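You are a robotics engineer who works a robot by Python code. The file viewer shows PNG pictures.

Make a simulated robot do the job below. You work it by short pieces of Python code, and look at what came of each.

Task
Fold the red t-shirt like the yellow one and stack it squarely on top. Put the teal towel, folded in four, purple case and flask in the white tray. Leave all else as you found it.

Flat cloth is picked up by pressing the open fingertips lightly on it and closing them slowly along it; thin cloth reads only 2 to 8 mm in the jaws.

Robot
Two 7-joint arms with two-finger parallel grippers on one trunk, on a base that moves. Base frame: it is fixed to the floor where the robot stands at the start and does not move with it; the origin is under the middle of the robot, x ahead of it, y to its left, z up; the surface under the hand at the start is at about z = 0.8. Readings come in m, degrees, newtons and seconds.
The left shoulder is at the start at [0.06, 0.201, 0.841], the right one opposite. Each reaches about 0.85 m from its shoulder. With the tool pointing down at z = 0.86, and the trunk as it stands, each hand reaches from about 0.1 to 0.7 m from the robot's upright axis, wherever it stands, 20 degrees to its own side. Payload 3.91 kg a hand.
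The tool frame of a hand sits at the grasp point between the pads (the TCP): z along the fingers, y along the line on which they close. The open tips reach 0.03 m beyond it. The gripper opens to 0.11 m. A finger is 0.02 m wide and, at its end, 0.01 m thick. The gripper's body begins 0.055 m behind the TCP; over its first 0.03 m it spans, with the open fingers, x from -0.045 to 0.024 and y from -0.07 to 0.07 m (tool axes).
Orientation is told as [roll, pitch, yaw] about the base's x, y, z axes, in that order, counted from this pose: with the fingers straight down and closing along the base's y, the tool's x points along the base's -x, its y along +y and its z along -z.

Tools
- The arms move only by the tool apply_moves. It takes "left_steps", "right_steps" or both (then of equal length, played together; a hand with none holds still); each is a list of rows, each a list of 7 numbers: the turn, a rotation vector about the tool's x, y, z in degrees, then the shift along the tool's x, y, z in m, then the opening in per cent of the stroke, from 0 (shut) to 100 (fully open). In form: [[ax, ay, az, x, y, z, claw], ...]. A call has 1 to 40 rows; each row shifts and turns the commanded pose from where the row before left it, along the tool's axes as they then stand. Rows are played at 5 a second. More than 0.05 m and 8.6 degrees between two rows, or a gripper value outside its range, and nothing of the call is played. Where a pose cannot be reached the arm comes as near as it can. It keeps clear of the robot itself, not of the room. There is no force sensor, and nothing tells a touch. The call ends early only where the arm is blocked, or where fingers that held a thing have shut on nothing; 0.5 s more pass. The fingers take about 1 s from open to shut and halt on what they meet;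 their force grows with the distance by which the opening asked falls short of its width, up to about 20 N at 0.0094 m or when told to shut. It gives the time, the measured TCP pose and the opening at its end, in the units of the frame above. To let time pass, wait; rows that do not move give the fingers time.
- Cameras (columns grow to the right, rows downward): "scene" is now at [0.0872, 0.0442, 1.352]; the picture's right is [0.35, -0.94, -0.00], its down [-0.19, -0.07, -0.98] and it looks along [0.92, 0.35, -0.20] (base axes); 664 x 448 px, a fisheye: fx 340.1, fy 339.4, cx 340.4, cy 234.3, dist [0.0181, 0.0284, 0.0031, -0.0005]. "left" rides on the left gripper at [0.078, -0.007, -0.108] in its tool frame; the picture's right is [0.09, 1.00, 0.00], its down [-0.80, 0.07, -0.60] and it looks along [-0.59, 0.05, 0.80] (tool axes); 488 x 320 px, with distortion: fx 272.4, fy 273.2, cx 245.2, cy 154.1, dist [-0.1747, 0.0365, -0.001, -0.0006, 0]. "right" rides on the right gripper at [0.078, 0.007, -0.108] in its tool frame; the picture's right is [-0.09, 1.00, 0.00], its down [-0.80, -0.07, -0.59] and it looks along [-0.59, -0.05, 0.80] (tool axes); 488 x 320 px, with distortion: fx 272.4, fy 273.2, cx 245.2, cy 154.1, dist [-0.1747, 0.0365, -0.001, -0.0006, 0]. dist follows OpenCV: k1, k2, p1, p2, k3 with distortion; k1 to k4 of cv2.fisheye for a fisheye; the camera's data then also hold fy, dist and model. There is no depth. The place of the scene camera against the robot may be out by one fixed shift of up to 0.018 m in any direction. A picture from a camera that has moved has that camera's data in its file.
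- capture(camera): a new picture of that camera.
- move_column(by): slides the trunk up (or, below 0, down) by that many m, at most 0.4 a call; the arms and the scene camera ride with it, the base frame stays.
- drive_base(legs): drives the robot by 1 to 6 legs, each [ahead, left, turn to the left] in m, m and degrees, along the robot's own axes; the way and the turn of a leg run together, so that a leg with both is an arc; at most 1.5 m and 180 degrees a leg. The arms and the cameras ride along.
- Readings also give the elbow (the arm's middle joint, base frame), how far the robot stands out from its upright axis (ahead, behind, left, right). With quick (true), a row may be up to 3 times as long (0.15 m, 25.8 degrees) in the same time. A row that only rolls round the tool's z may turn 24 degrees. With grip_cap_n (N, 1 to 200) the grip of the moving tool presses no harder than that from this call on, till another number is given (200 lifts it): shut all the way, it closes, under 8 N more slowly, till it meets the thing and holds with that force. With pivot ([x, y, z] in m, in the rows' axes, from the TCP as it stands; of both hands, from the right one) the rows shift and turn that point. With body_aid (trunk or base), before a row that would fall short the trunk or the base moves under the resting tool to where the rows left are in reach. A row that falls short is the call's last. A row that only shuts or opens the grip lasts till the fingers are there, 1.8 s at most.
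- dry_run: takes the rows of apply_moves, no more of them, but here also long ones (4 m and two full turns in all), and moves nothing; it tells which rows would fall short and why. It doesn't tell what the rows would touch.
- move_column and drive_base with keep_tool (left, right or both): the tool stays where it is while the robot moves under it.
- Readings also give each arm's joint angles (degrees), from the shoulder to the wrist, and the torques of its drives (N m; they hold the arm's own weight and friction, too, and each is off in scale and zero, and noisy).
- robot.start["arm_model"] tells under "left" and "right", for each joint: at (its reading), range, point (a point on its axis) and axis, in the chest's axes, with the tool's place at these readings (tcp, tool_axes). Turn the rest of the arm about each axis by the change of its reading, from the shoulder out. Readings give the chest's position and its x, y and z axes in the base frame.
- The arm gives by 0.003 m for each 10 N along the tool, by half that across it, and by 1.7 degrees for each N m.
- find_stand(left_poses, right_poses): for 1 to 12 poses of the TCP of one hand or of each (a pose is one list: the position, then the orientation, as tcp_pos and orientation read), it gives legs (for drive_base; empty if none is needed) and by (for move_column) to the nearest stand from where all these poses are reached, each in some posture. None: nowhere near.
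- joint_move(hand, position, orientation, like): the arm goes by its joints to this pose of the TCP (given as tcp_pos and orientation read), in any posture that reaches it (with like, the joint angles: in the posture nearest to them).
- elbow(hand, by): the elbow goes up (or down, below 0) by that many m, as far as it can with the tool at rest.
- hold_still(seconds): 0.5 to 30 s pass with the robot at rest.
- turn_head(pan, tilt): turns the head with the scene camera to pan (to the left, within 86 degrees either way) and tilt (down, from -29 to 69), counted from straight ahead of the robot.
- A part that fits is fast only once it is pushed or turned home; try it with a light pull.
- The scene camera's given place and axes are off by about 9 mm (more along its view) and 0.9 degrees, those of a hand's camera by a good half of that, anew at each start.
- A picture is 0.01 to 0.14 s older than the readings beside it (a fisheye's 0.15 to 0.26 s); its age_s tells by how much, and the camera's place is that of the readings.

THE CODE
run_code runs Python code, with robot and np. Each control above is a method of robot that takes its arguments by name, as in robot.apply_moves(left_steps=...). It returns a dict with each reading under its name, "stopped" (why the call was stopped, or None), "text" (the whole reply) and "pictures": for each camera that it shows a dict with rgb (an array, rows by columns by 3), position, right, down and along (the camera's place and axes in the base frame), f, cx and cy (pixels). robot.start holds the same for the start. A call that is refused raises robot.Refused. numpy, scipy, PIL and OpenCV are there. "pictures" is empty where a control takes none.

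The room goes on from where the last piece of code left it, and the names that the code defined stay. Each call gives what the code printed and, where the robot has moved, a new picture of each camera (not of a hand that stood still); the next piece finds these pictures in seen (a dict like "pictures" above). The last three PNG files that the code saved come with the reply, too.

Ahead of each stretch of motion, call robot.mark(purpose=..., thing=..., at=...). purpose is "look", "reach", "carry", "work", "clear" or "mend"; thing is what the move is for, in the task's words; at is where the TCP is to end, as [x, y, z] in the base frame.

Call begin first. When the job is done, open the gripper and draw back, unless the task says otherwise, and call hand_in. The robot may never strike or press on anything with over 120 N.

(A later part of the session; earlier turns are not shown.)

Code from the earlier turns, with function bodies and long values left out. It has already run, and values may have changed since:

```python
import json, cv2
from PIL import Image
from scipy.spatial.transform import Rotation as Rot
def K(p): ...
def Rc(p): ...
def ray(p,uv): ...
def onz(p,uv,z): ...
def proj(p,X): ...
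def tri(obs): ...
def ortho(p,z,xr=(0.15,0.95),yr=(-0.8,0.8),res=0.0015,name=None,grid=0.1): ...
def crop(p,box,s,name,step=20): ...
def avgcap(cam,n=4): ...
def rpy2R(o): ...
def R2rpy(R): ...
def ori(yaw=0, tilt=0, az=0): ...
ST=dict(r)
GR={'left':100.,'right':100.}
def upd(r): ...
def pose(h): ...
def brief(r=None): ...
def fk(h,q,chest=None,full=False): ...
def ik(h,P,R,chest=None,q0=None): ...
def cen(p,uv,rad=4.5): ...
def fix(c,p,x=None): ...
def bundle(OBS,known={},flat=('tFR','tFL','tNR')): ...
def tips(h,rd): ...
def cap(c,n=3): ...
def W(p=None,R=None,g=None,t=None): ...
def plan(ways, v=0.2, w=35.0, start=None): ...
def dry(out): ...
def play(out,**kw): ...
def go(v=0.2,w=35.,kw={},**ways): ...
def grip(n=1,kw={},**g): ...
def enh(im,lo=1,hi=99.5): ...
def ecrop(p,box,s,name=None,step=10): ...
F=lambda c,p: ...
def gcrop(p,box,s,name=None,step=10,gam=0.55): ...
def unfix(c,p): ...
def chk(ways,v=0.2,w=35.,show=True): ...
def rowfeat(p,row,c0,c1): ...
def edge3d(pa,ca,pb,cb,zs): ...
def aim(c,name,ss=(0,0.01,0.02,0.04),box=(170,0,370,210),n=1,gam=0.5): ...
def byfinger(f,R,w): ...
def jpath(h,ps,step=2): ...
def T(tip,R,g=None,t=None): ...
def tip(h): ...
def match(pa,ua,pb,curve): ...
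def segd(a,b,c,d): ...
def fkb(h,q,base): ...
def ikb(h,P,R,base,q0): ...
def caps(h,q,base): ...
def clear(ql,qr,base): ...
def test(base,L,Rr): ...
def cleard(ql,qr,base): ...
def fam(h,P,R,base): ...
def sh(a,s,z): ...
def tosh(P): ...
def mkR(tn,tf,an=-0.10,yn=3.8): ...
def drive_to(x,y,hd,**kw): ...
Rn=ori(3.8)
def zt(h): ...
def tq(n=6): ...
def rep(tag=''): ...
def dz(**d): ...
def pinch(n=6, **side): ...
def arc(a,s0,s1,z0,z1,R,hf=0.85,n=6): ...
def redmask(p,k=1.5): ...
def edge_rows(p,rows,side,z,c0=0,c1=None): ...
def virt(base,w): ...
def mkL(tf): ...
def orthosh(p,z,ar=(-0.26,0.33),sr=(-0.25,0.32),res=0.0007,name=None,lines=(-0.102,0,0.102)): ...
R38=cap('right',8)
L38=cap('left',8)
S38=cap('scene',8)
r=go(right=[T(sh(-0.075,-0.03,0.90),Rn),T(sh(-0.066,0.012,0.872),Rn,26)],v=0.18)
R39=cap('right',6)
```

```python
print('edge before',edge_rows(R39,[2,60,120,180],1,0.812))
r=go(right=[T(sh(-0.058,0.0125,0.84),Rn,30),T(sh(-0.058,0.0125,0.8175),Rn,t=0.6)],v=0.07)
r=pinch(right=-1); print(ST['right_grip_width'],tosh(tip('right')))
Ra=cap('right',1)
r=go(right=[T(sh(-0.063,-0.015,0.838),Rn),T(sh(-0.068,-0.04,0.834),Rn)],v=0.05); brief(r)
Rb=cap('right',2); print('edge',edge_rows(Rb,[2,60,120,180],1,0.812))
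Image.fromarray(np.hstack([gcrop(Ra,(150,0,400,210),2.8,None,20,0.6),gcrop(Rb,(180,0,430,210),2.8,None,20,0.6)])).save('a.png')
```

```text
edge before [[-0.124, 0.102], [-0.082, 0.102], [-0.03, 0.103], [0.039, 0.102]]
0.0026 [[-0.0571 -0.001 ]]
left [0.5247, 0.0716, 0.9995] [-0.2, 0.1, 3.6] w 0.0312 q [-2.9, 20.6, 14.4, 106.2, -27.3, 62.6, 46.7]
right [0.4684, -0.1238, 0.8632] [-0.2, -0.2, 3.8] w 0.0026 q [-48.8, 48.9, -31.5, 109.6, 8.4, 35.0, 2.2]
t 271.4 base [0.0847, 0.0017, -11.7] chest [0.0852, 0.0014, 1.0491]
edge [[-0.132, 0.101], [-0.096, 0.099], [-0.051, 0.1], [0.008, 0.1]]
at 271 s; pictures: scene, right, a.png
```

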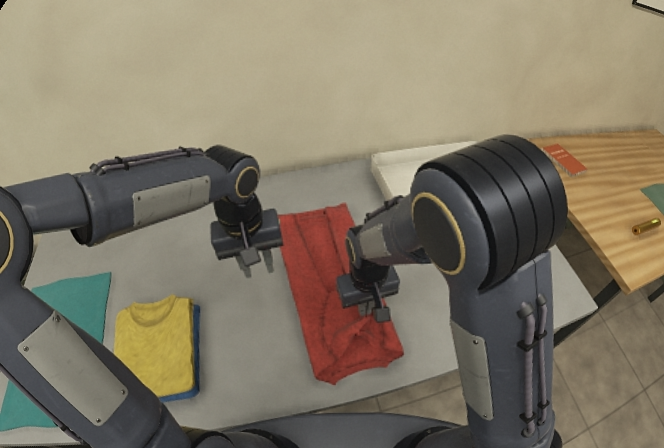

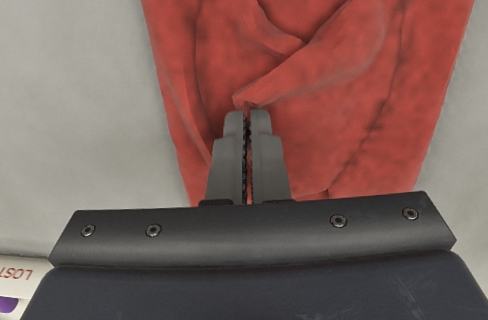

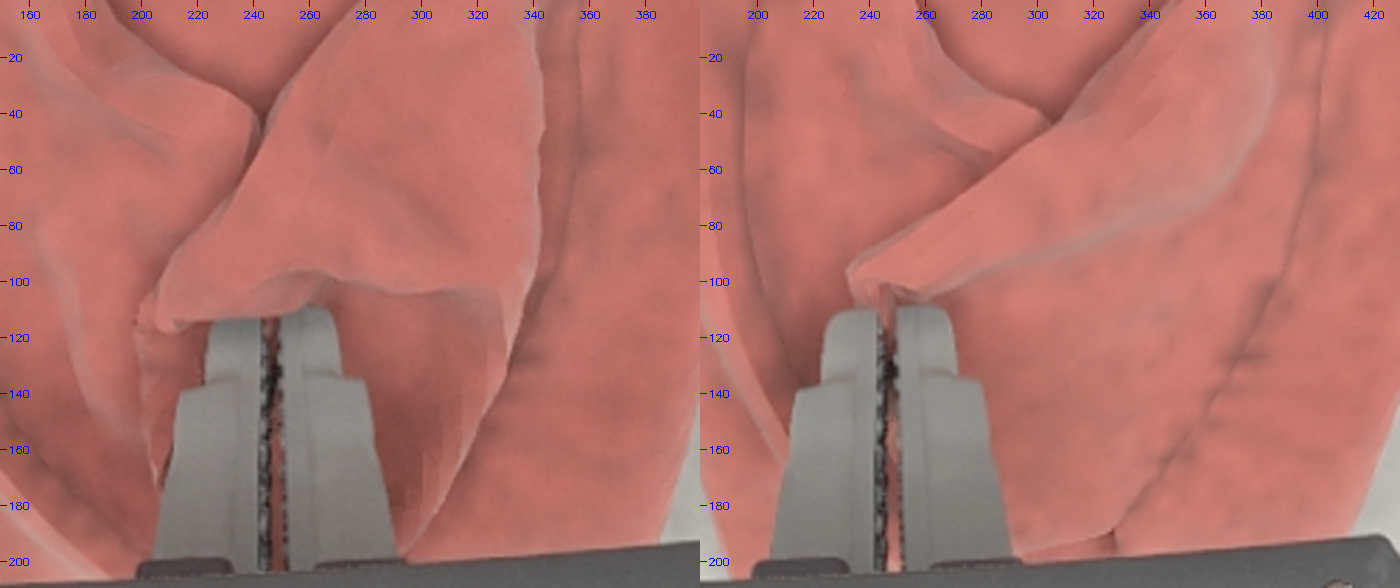

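```python
r=go(right=[T(sh(-0.069,-0.043,0.8235),Rn)],v=0.04)
robot.mark(purpose="clear", thing="red t-shirt", at=sh(0.05,-0.14,0.98).tolist())
play({'right':[[0,0,0,0,-0.002,0,10],[0,0,0,0,-0.002,0,20]]})
def mkH(tl=6,zp=0.80):
    RL_=ori(-86.2,tl,-86.2); RR_=ori(93.8,tl,93.8); o={}
    for h,s,R in (('left',0.078,RL_),('right',-0.078,RR_)):
        o[h]=[T(sh(0.262,s,0.86),R),T(sh(0.262,s,0.805),R),T(sh(0.22,s,0.87),R),T(sh(0.05,s,0.93),R),T(sh(-0.10,s,0.88),R),T(sh(-0.16,s,0.82),R),T(sh(-0.175,s,0.805),R),T(sh(-0.1,s,0.95),R),T(sh(-0.02,s,1.08),R)]
    return o
r=go(right=[T(sh(-0.068,-0.055,0.845),Rn,t=0.5),T(sh(-0.04,-0.09,0.90),ori(15)),T(sh(0.04,-0.16,0.97),ori(50),34)],left=[T(sh(0.0,0.15,0.97),Rn),T(sh(0.02,0.16,0.97),ori(-10)),T(sh(0.06,0.18,0.97),ori(-45),34)],v=0.2); brief(r)
for base in [(0.085,-0.09,3.8),(0.105,-0.09,3.8),(0.125,-0.09,3.8)]:
  for tl in (0,10):
    out,ps=plan({h:[virt(base,w) for w in ws] for h,ws in mkH(tl).items()},v=0.24)
    print(base,tl,dry(out)['text'][:230])
S40=cap('scene',6); orthosh(S40,0.808,sr=(-0.18,0.2),name='a.png');
```

```text
left [0.5813, 0.104, 1.0006] [-0.1, 0.0, -44.7] w 0.0372 q [7.7, 25.6, 20.1, 96.5, -31.0, 66.7, -7.7]
right [0.5841, -0.2364, 1.0004] [0.2, 0.1, 49.8] w 0.0377 q [-28.6, 41.1, -23.8, 77.5, -4.6, 67.6, -49.9]
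t 276.4 base [0.0847, 0.0017, -11.7] chest [0.0855, 0.0011, 1.0499]
(0.085, -0.09, 3.8) 0 left hand would fall short: row 10, 11 (row 10: joint 4 at its end (1 is at the shoulder); short by 0.021 m and 5.0 degrees; another posture of the arm reaches the last pose; with body_aid the robot looks for a place from which th
(0.085, -0.09, 3.8) 10 left hand would fall short: row 11 (row 11: joint 4 at its end (1 is at the shoulder); short by 0.019 m and 5.0 degrees; another posture of the arm reaches the last pose; with body_aid the robot looks for a place from which the ro
(0.105, -0.09, 3.8) 0 every row is in reach
(0.105, -0.09, 3.8) 10 every row is in reach
(0.125, -0.09, 3.8) 0 every row is in reach
(0.125, -0.09, 3.8) 10 left hand would fall short: row 28 (row 28: the arm would meet the robot's body; short by 0.005 m and 0.0 degrees; another posture of the arm reaches the last pose; with body_aid the robot looks for a place from which the rows are
at 276 s; pictures: scene, right, left, a.png
```

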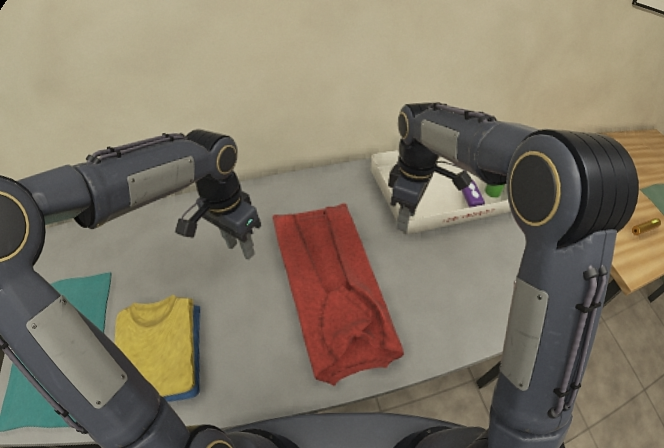

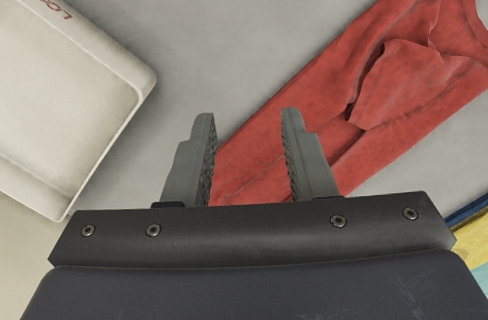

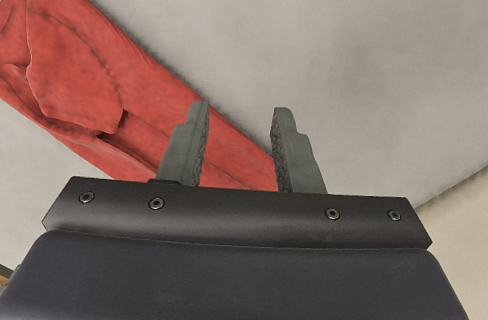

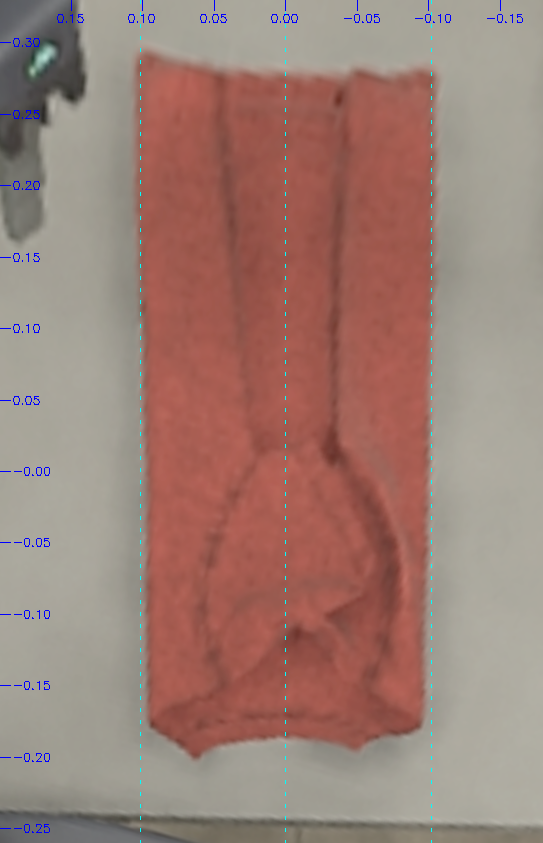

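```python
RLh=ori(-86.2,5,-86.2); RRh=ori(93.8,5,93.8)
robot.mark(purpose="reach", thing="red t-shirt", at=sh(0.268,-0.082,0.835).tolist())
r=drive_to(0.11,-0.09,3.8); brief(r)
out,ok=chk({'left':[T(sh(0.25,0.085,0.88),RLh),T(sh(0.268,0.080,0.838),RLh,33)],'right':[T(sh(0.25,-0.087,0.88),RRh),T(sh(0.266,-0.082,0.838),RRh,33)]},v=0.2,w=40)
if ok:
    r=play(out); brief(r)
    L41=cap('left',3); R41=cap('right',3)
    Image.fromarray(np.hstack([gcrop(L41,(140,0,340,200),3.5,None,20,0.7),gcrop(R41,(150,0,350,200),3.5,None,20,0.7)])).save('a.png')
    Image.fromarray(np.vstack([orthosh(q,0.808,ar=(0.2,0.33),sr=(-0.14,0.14),res=0.0003) for q in (L41,R41)])).save('b.png')
```

```text
left [0.5613, 0.1415, 1.0004] [0.1, 0.2, -29.5] w 0.0372 q [7.6, 25.7, 20.1, 96.4, -31.2, 66.8, -7.6]
right [0.6542, -0.1861, 1.0006] [0.2, 0.1, 65.0] w 0.0377 q [-28.6, 41.1, -23.9, 77.4, -4.6, 67.7, -49.9]
t 278.0 base [0.1074, -0.0868, 3.4] chest [0.1103, -0.0887, 1.0499]
11 rows every row is in reach
left [ -7.  84.  25.  17. -40.  84. -74.] 0.0 elbow [0.49 0.11 1.1 ]
right [-10.  80. -13.  23.  -2.  79. -82.] 0.0 elbow [ 0.51 -0.23  1.12]
left [0.7954, 0.0207, 0.8685] [-0.2, -4.9, -86.2] w 0.0372 q [-6.7, 83.3, 25.8, 18.9, -40.7, 83.9, -72.8]
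right [0.8056, -0.1457, 0.8684] [0.0, -4.8, 93.7] w 0.0377 q [-10.3, 79.2, -11.7, 24.1, -3.7, 78.9, -81.6]
t 281.3 base [0.1074, -0.0867, 3.4] chest [0.1114, -0.0888, 1.0499]
at 281 s; pictures: scene, right, left, a.png, b.png
```

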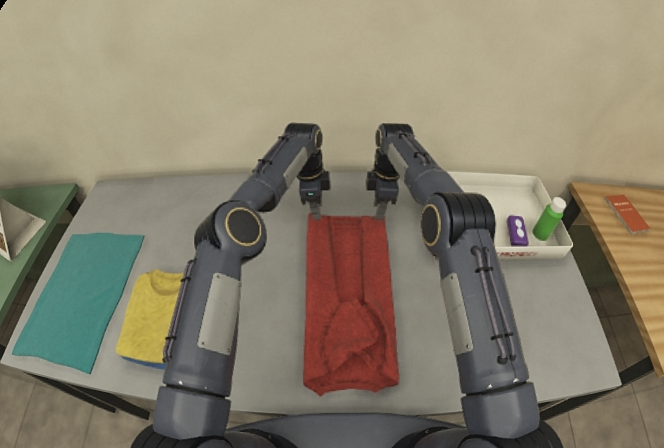

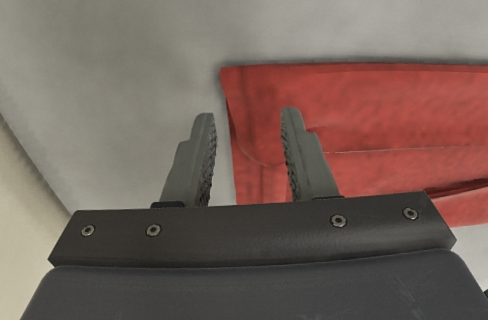

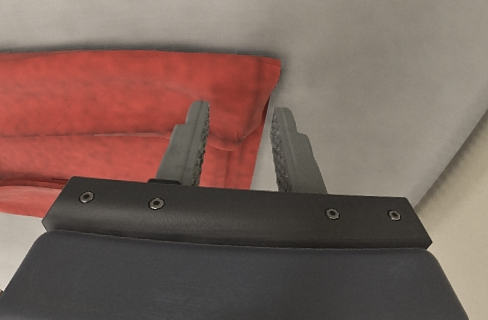

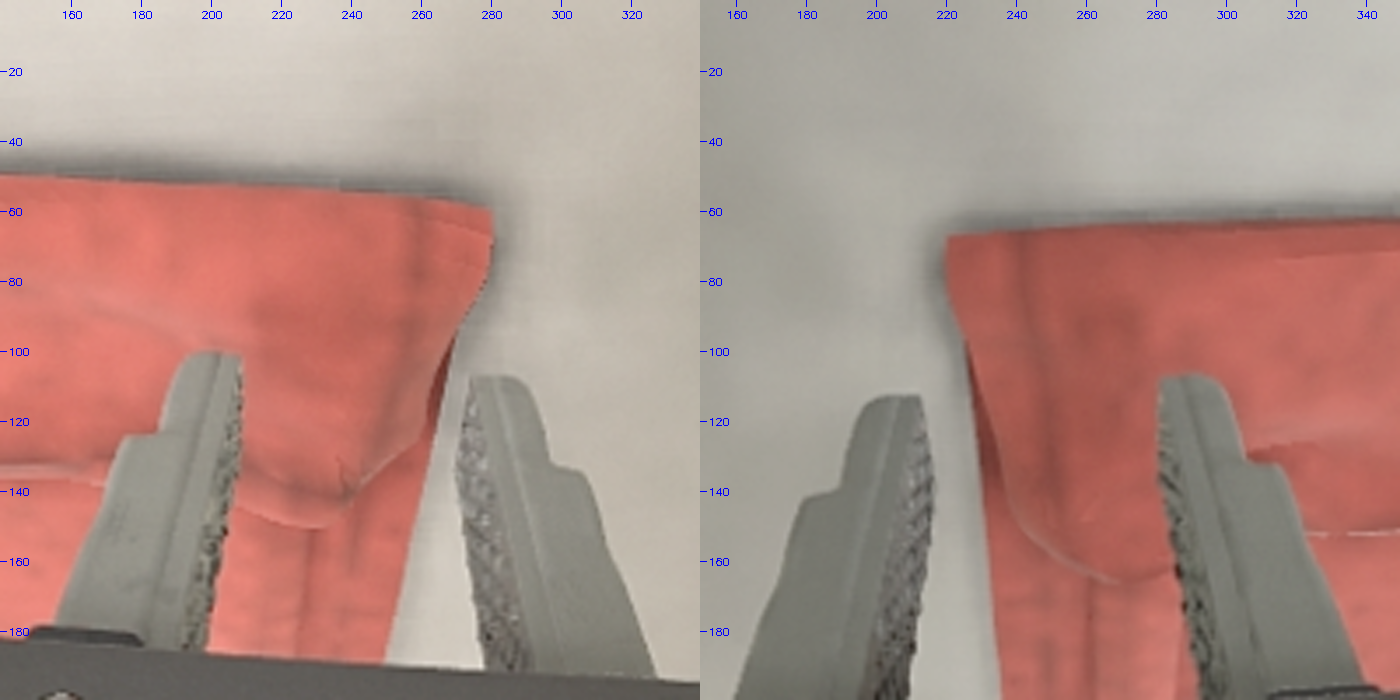

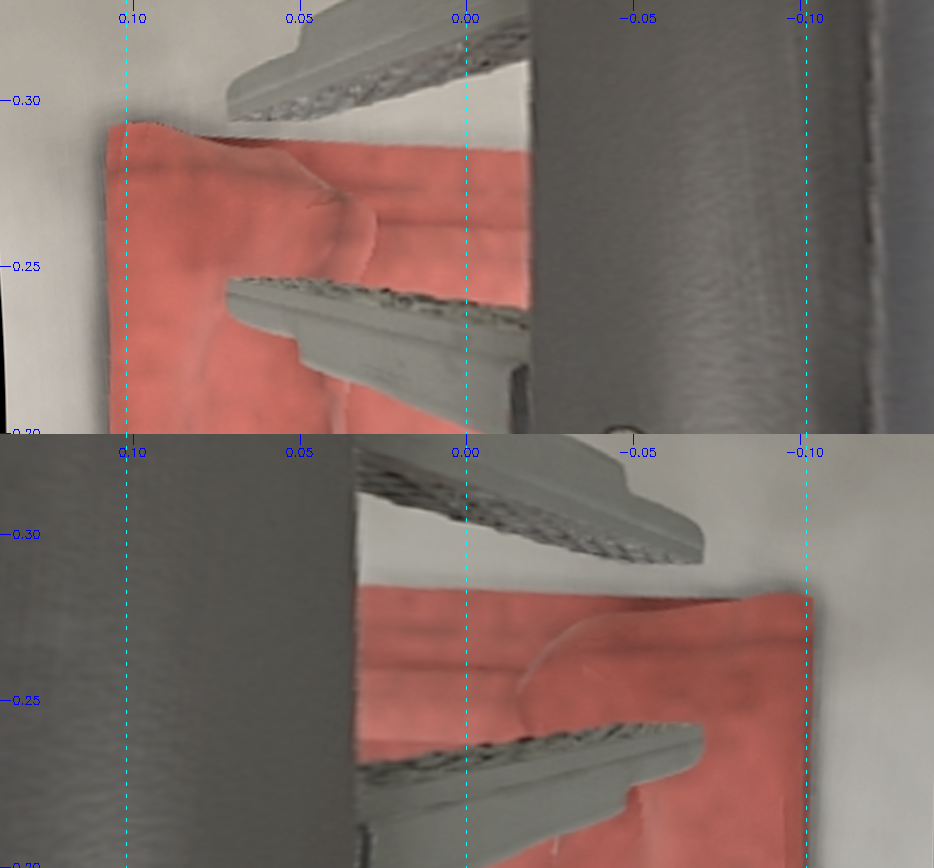

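```python
import inspect
rep()
```

```text
 l z=0.8377 tq=[-7.08, -20.59, 1.44, -4.2, 0.05, -0.05] r z=0.8377 tq=[-7.58, -21.07, 0.55, -5.42, 0.09, 0.05]
at 281 s; pictures: none, as the robot has not moved
```

```python
ps=cap('scene'); pl=cap('left'); pr=cap('right')
Image.fromarray(cv2.resize(ps['rgb'],None,fx=2,fy=2,interpolation=cv2.INTER_CUBIC)).save('s.png')
orthosh(ps,0.805,name='o.png')
Image.fromarray(cv2.resize(np.hstack([pl['rgb'],pr['rgb']]),None,fx=1.5,fy=1.5,interpolation=cv2.INTER_CUBIC)).save('h.png')
print({k:v for k,v in ST.items() if 'joint angles' in k or 'chest' in k})
```

```text
{'left_joint angles': [-6.7, 83.3, 25.8, 18.9, -40.7, 83.9, -72.8], 'right_joint angles': [-10.3, 79.2, -11.7, 24.1, -3.7, 78.9, -81.6], 'chest position': [0.1114, -0.0888, 1.0499], 'chest axes': [[0.9981, 0.0612, -0.0033], [-0.0612, 0.9981, -0.0001], [0.0033, 0.0003, 1.0]]}
at 281 s; pictures: s.png, o.png, h.png
```

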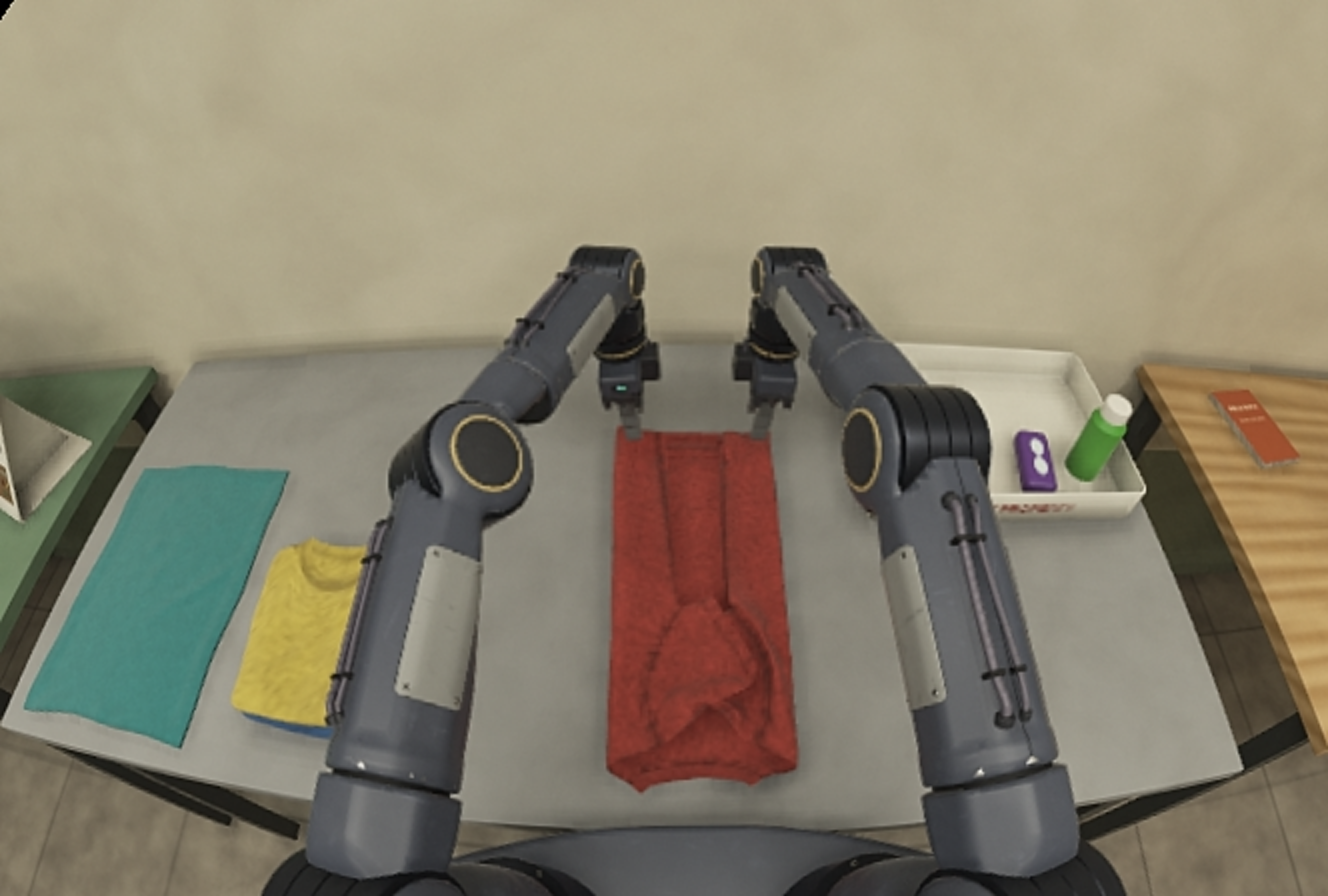

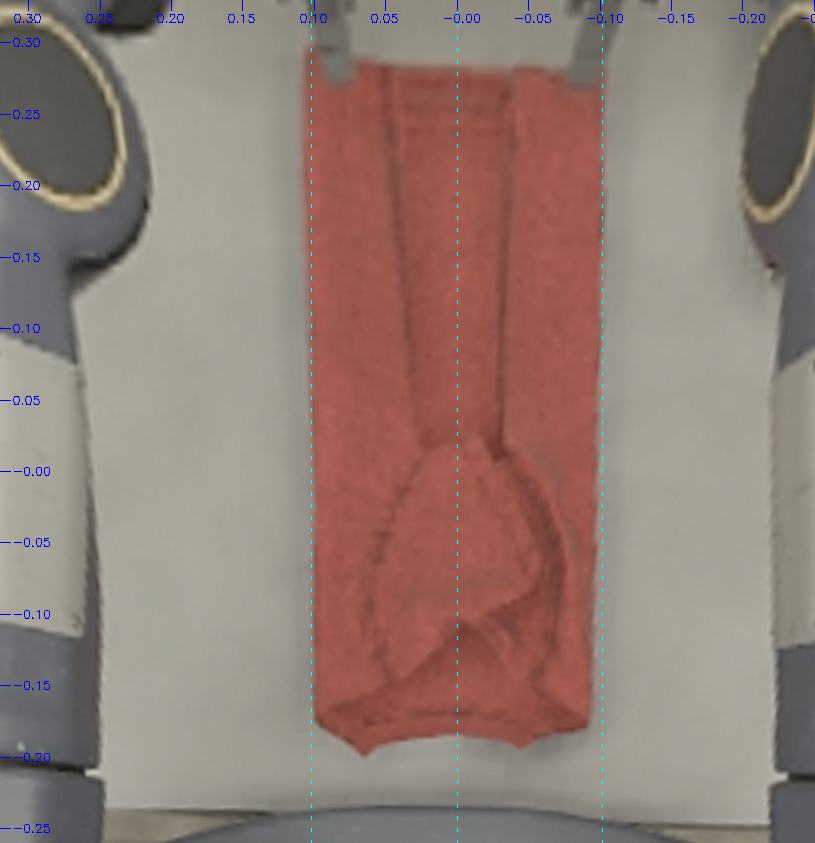

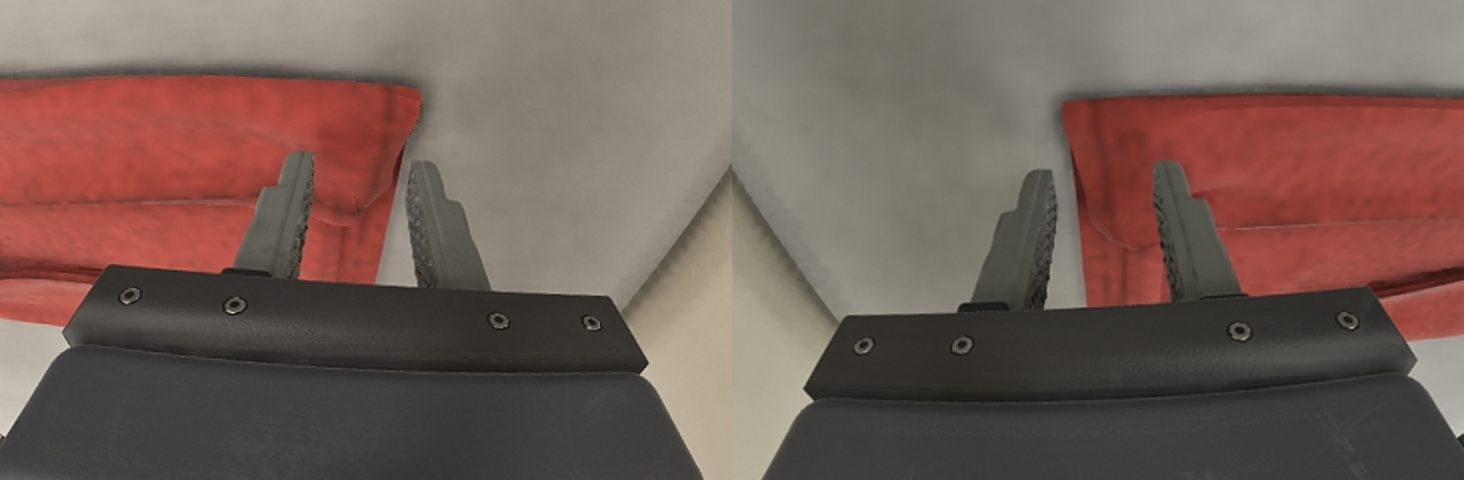

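```python
def Tz(a,s,zl,R,g=None,t=None,w=0.037):
    # fingertip waypoint whose lowest corner is at zl
    lo=min((R@[sx*.01,sy*w/2,0])[2] for sx in (1,-1) for sy in (1,-1))
    return T(sh(a,s,zl-lo),R,g,t)
ways=dict(left=[Tz(0.2745,0.083,0.815,RLh),Tz(0.2745,0.083,0.8018,RLh,t=0.5)],
          right=[Tz(0.2675,-0.083,0.815,RRh),Tz(0.2675,-0.083,0.8018,RRh,t=0.5)])
out,ok=chk(ways,v=0.08)
if ok:
    robot.mark(purpose='reach',thing='red t-shirt',at=[float(x) for x in ways['left'][-1]['p']])
    rep('before'); play(out); rep('down')
    pl=cap('left'); pr=cap('right')
    Image.fromarray(cv2.resize(np.hstack([pl['rgb'],pr['rgb']]),None,fx=1.5,fy=1.5,interpolation=cv2.INTER_CUBIC)).save('h.png')
    print(tosh(tip('left')),tosh(tip('right')))
```

```text
6 rows every row is in reach
left [ -7.  90.  26.  10. -41.  84. -76.] 0.0 elbow [0.5  0.1  1.06]
right [ -9.  83. -12.  23.  -4.  76. -82.] 0.0 elbow [ 0.51 -0.23  1.11]
before l z=0.8377 tq=[-7.08, -20.59, 1.44, -4.2, 0.05, -0.05] r z=0.8377 tq=[-7.58, -21.07, 0.55, -5.42, 0.09, 0.05]
down l z=0.8061 tq=[-5.4, -15.83, 0.24, -3.12, -0.31, -0.04] r z=0.8053 tq=[-6.06, -17.07, 0.46, -3.74, -0.12, -0.16]
[[0.275  0.0824]] [[ 0.2665 -0.083 ]]
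at 283 s; pictures: scene, right, left, h.png
```

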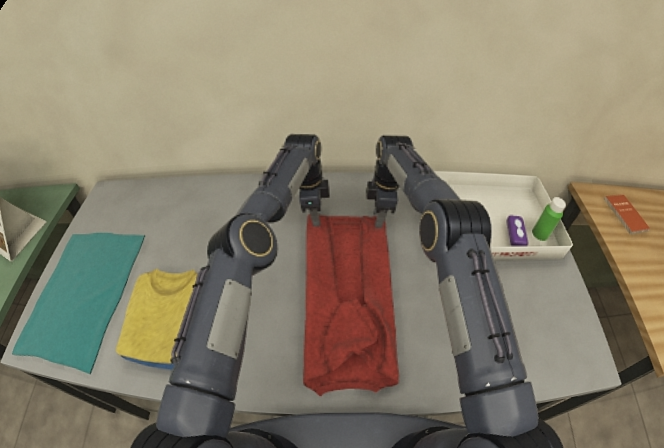

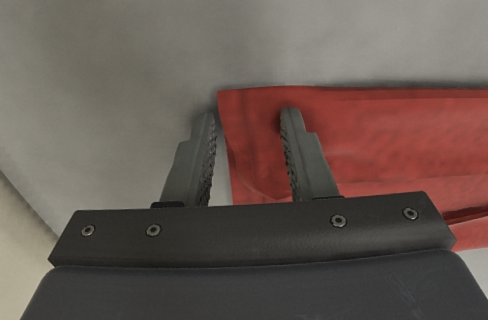

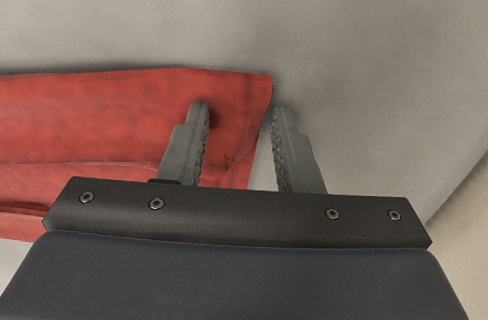

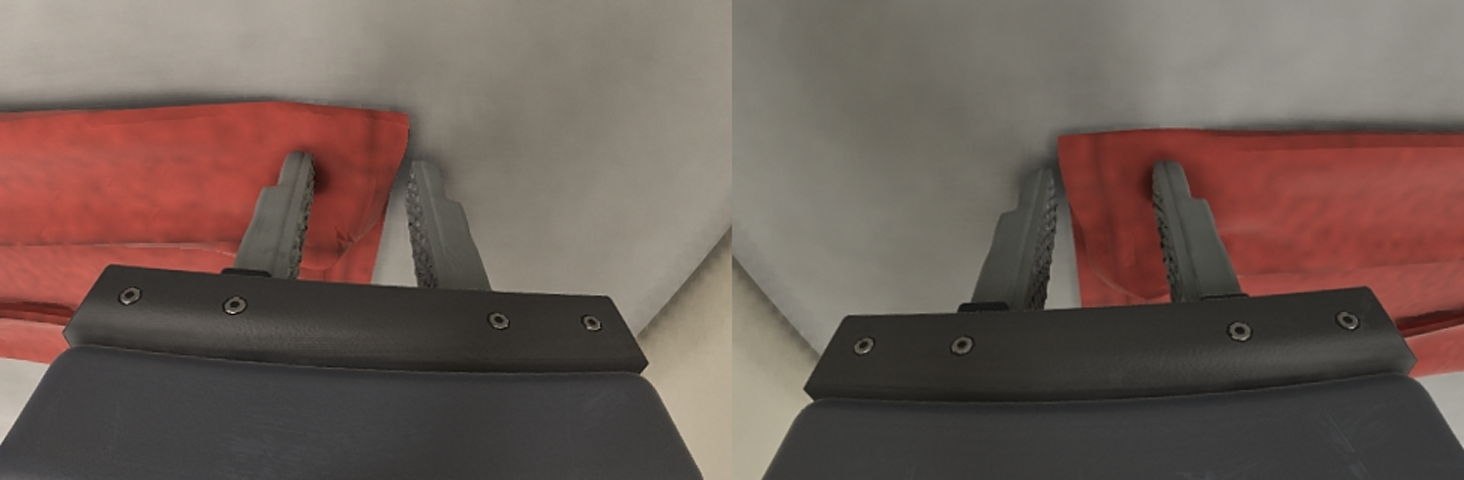

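```python
for k,v in ST.items():
    if k not in ('text',): print(k,v)
print(robot.start['text'][:3000])
Image.fromarray(np.hstack([gcrop(pl,(190,50,320,200),5),gcrop(pr,(180,60,310,210),5)])).save('h.png')
```

```text
stopped None
time_s 282.8
left_tcp_pos [0.8027, 0.0231, 0.8369]
left_orientation [0.2, -5.1, -86.2]
left_grip_width 0.0372
left_joint angles [-7.2, 89.6, 25.3, 10.3, -40.5, 84.0, -76.2]
left_joint torques [-5.4, -15.83, 0.24, -3.12, -0.31, -0.04, -0.11]
left_elbow [0.493, 0.097, 1.067]
right_tcp_pos [0.8057, -0.148, 0.8362]
right_orientation [0.2, -5.5, 93.7]
right_grip_width 0.0377
right_joint angles [-8.7, 82.1, -11.2, 23.5, -3.5, 76.4, -82.3]
right_joint torques [-6.06, -17.07, 0.46, -3.74, -0.12, -0.16, 0.09]
right_elbow [0.508, -0.234, 1.111]
trunk travel left (down, up) [-0.494, 0.096]
robot x, y, heading [0.1073, -0.0867, 3.4]
stands out [0.76, 0.29, 0.29, 0.29]
chest position [0.1102, -0.089, 1.0502]
chest axes [[0.9981, 0.0612, -0.0022], [-0.0612, 0.9981, 0.0001], [0.0022, 0.0, 1.0]]
head pan, tilt [0.1, 50.0]
pictures {}
right joints allow a turn about the tool's z of [260.0, -90.0]
left joints allow a turn about the tool's z of [90.0, -250.0]
time_s: 0.0
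left_tcp_pos: [0.3904, 0.2156, 1.0343]
left_orientation: [-0.1, 0.0, 0.1]
left_grip_width: 0.11
left_joint angles: [-15.5, 7.2, 6.0, 74.5, -20.1, 104.9, 17.5]
left_joint torques: [-2.17, -6.42, 1.98, -5.66, -0.03, 0.08, -0.02]
left_elbow: [0.101, 0.306, 1.159]
right_tcp_pos: [0.3697, -0.0729, 1.0842]
right_orientation: [0.0, 0.1, -0.1]
right_grip_width: 0.11
right_joint angles: [-36.4, 18.4, 8.0, 61.2, -18.4, 113.9, 38.9]
right_joint torques: [-3.21, -7.52, 1.76, -5.1, 0.0, 0.0, 0.05]
right_elbow: [0.146, -0.252, 1.164]
trunk travel left (down, up): [-0.285, 0.305]
robot x, y, heading: [-0.0015, 0.0017, 0.1]
stands out: [0.44, 0.29, 0.38, 0.33]
chest position: [0.0011, 0.0003, 0.8403]
chest axes: [[1.0, 0.0, -0.0014], [0.0, 1.0, -0.0003], [0.0014, 0.0003, 1.0]]
head pan, tilt: [20.7, 11.6]
at 283 s; pictures: h.png
```

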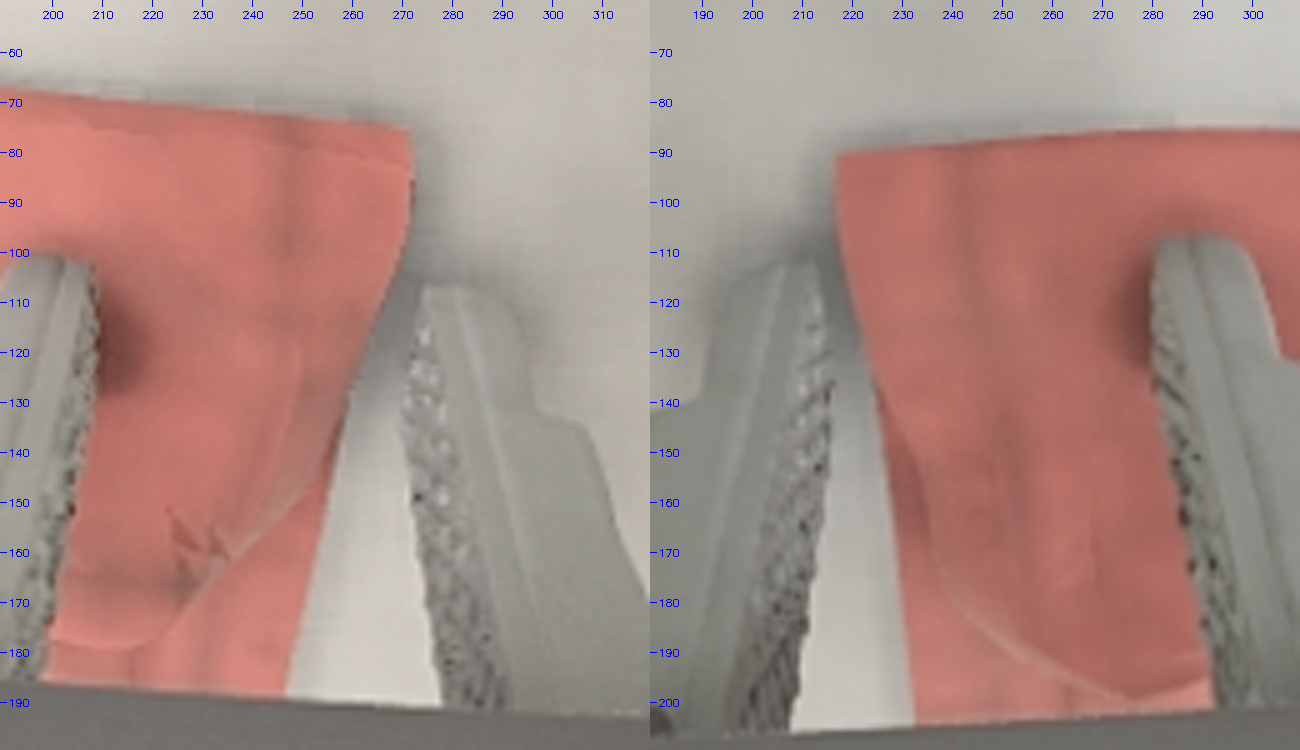

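```python
def lean(R,deg,az):
    a=np.radians(az); return Rot.from_rotvec(np.array([np.sin(a),-np.cos(a),0])*np.radians(deg)).as_matrix()@R
RLt=lean(ori(-86.2,2,-86.2),8,183.8); RRt=lean(ori(93.8,2,93.8),8,183.8)
def Tf(P,R,side,w,g=None,t=None):
    # waypoint that puts the inner bottom edge centre of the finger on tool side (+1/-1) at P, at opening w
    return T(np.array(P)-side*w/2*R[:,1],R,g,t)
w0=0.0385
wl=Tf(sh(0.2555,0.091,0.8052),RLt,-1,w0,35); wr=Tf(sh(0.248,-0.090,0.8052),RRt,+1,w0,35)
for b in [(0.140,-0.087,2.4),(0.145,-0.087,2.4),(0.150,-0.087,2.4)]:
    print(b); chk(dict(left=[virt(b,wl)],right=[virt(b,wr)]))
```

```text
(0.14, -0.087, 2.4)
2 rows every row is in reach
left [ -7.  91.  24.   8. -40.  93. -76.] 0.0 elbow [0.49 0.1  1.06]
right [ -9.  88. -12.  14.  -4.  89. -82.] 0.0 elbow [ 0.51 -0.22  1.08]
(0.145, -0.087, 2.4)
2 rows every row is in reach
left [ -5.  87.  24.  16. -40.  90. -74.] 0.0 elbow [0.49 0.11 1.08]
right [-10.  85. -12.  20.  -4.  86. -81.] 0.0 elbow [ 0.51 -0.22  1.1 ]
(0.15, -0.087, 2.4)
2 rows every row is in reach
left [ -4.  85.  24.  22. -40.  87. -72.] 0.0 elbow [0.49 0.12 1.09]
right [-11.  83. -12.  24.  -4.  84. -81.] 0.0 elbow [ 0.51 -0.22  1.11]
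at 283 s; pictures: scene
```

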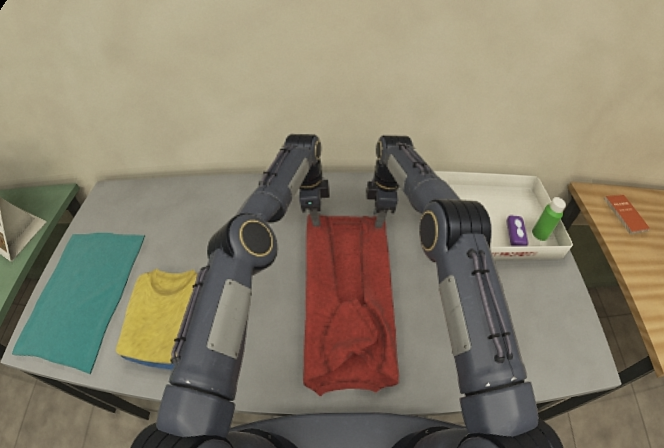

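```python
robot.mark(purpose='reach',thing='red t-shirt',at=[float(x) for x in wl['p']])
dz(left=0.020,right=0.020); rep('up')
r=drive_to(0.145,-0.087,2.6); brief(r)
wl=Tf(sh(0.2555,0.091,0.8058),RLt,-1,w0,35,0.5); wr=Tf(sh(0.248,-0.090,0.8058),RRt,+1,w0,35,0.5)
up=lambda w,d:W(w['p']+[0,0,d],w['R'],w['g'],None)
ways=dict(left=[up(wl,0.016),wl],right=[up(wr,0.016),wr])
out,ok=chk(ways,v=0.08,w=20)
if ok and not r['stopped']:
    play(out); rep('down')
    pl=cap('left'); pr=cap('right')
    Image.fromarray(np.hstack([gcrop(pl,(190,50,320,200),5),gcrop(pr,(180,60,310,210),5)])).save('h.png')
    print(tosh(tip('left')),tosh(tip('right')),tip('left'),tip('right'))
```

```text
up l z=0.8214 tq=[-7.56, -20.77, 1.18, -4.34, 0.09, 0.1] r z=0.8216 tq=[-7.61, -21.17, 0.45, -5.66, 0.08, -0.08]
left [0.8384, 0.0145, 0.8517] [0.2, -5.0, -87.1] w 0.0372 q [-7.4, 87.6, 25.1, 11.9, -40.3, 84.7, -75.6]
right [0.8385, -0.1565, 0.8516] [0.1, -5.3, 92.8] w 0.0377 q [-9.4, 80.2, -11.2, 24.5, -3.7, 77.3, -82.1]
t 284.8 base [0.1429, -0.0851, 2.5] chest [0.1452, -0.087, 1.0499]
7 rows every row is in reach
left [ -6.  88.  24.  16. -40.  90. -74.] 0.0 elbow [0.53 0.1  1.07]
right [-10.  84. -12.  21.  -5.  86. -81.] 0.0 elbow [ 0.54 -0.23  1.1 ]
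down l z=0.8020 tq=[-6.63, -17.67, 0.87, -3.73, -0.08, 0.16] r z=0.8021 tq=[-6.47, -18.67, 0.37, -5.19, 0.01, 0.07]
[[0.2736 0.091 ]] [[ 0.2671 -0.0895]] [0.801  0.029  0.8049] [ 0.8064 -0.1516  0.805 ]
at 287 s; pictures: scene, right, left, h.png
```

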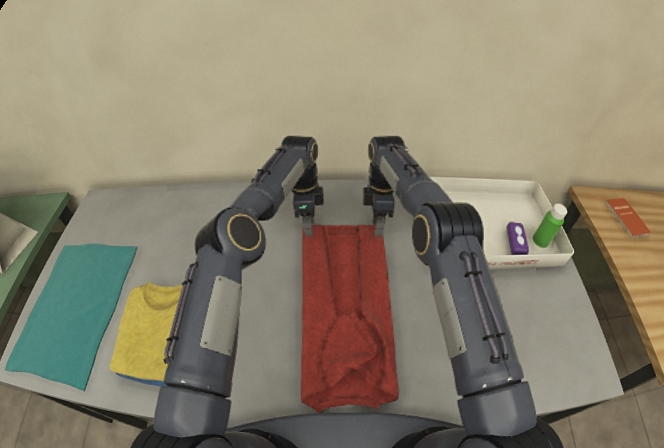

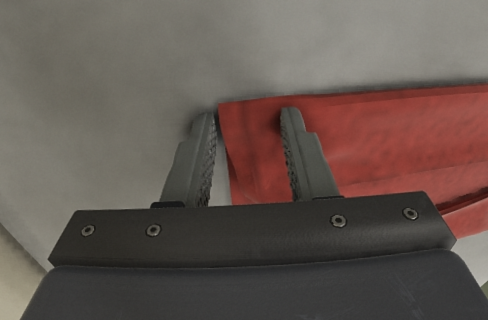

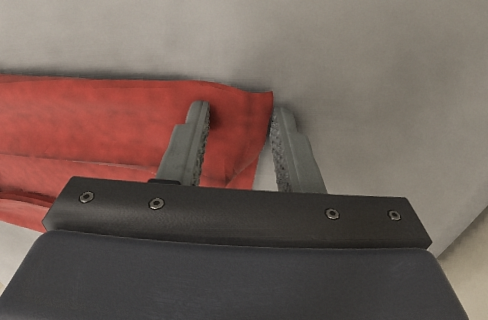

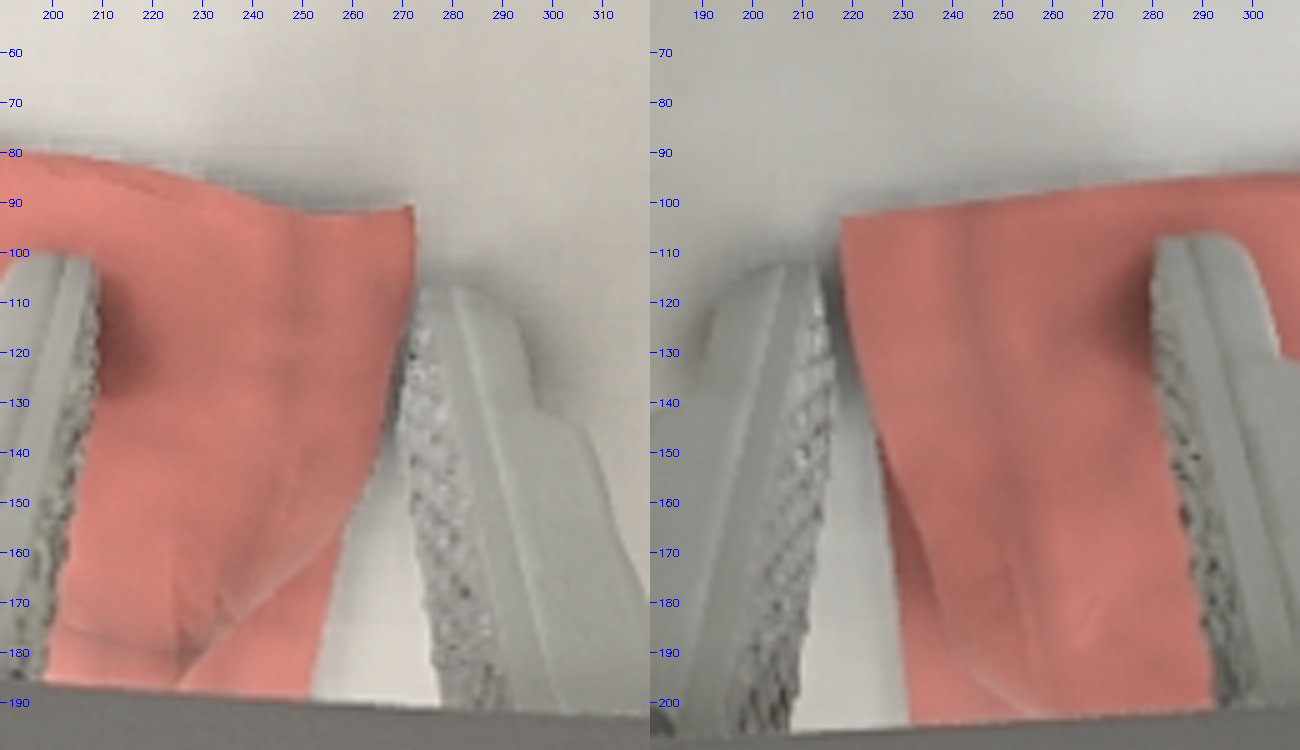

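```python
def pinch2(n=7,down=0.0023,wend=0.008,**side):
    o={}
    for h,s in side.items():
        w=ST[h+'_grip_width']; g=GR[h]; d=s*(w-wend)/2/n; R=pose(h)[1]; o[h]=[]
        for i in range(n):
            v=np.array([0,d,0])+(R.T@[0,0,-down/3] if i<3 else 0)
            o[h].append([0,0,0,*map(float,v),float(g*(1-(i+1)/n))])
        o[h].append([0,0,0,0,0,0,0])
    return play(o)
robot.mark(purpose='work',thing='red t-shirt',at=[float(x) for x in sh(-0.14,0.09,0.84)])
r=pinch2(left=-1,right=+1); rep('shut'); print(ST['left_grip_width'],ST['right_grip_width'],tosh(tip('left')),tosh(tip('right')))
pl=cap('left'); pr=cap('right')
Image.fromarray(np.hstack([gcrop(pl,(180,50,310,200),5),gcrop(pr,(180,60,310,210),5)])).save('h.png')
```

```text
shut l z=0.8046 tq=[-5.79, -17.81, 1.76, -2.83, 0.03, 0.22] r z=0.8043 tq=[-6.37, -17.96, 0.6, -3.86, -0.05, 0.25]
0.0047 0.0075 [[0.259  0.0915]] [[ 0.2523 -0.0898]]
at 289 s; pictures: scene, right, left, h.png
```

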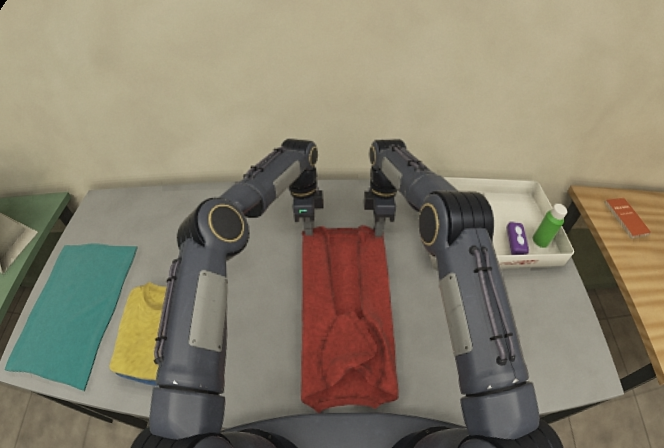

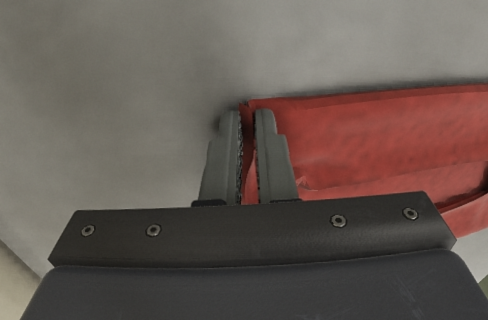

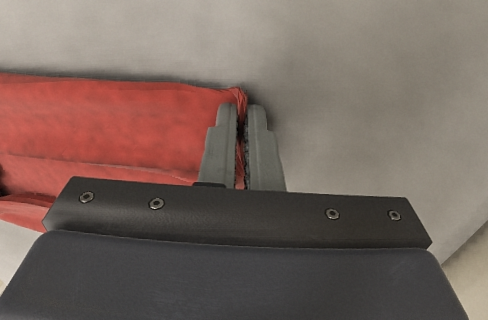

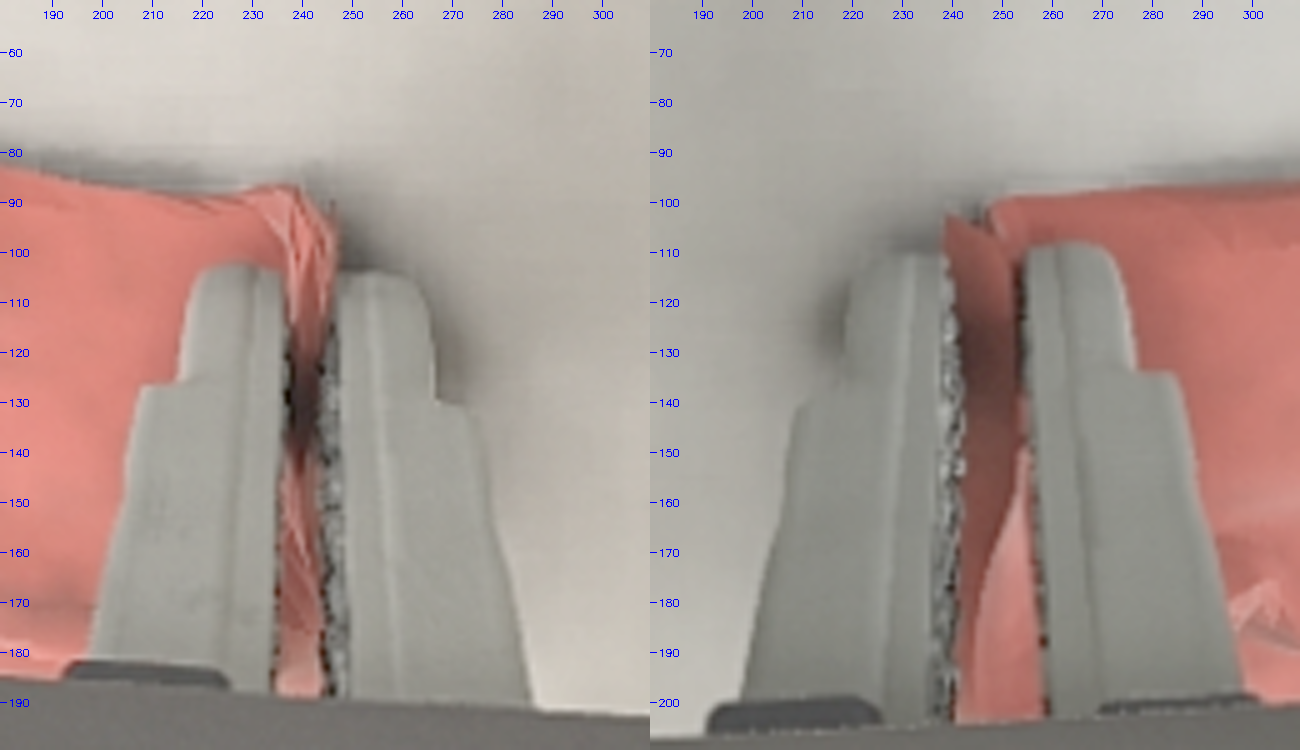

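```python
RL0=ori(-86.2,3,-86.2); RR0=ori(93.8,3,93.8)
ways=dict(left=[T(sh(0.248,0.0915,0.84),RLt),T(sh(0.20,0.0915,0.895),lean(RL0,4,183.8)),T(sh(0.125,0.0915,0.935),RL0)],
          right=[T(sh(0.241,-0.090,0.84),RRt),T(sh(0.193,-0.090,0.895),lean(RR0,4,183.8)),T(sh(0.118,-0.090,0.935),RR0)])
out,ok=chk(ways,v=0.12,w=20)
if ok:
    r=play(out); print(ST['left_grip_width'],ST['right_grip_width'])
    ps=cap('scene'); pl=cap('left'); pr=cap('right')
    gcrop(ps,(260,170,440,420),4,'s.png',step=20,gam=0.7)
```

```text
11 rows every row is in reach
left [  0.  44.  28.  85. -38.  67. -49.] 0.0 elbow [0.42 0.21 1.28]
right [-25.  40. -14.  86.  -9.  59. -73.] 0.0 elbow [ 0.41 -0.28  1.32]
0.0047 0.0039
at 292 s; pictures: scene, right, left, s.png
```

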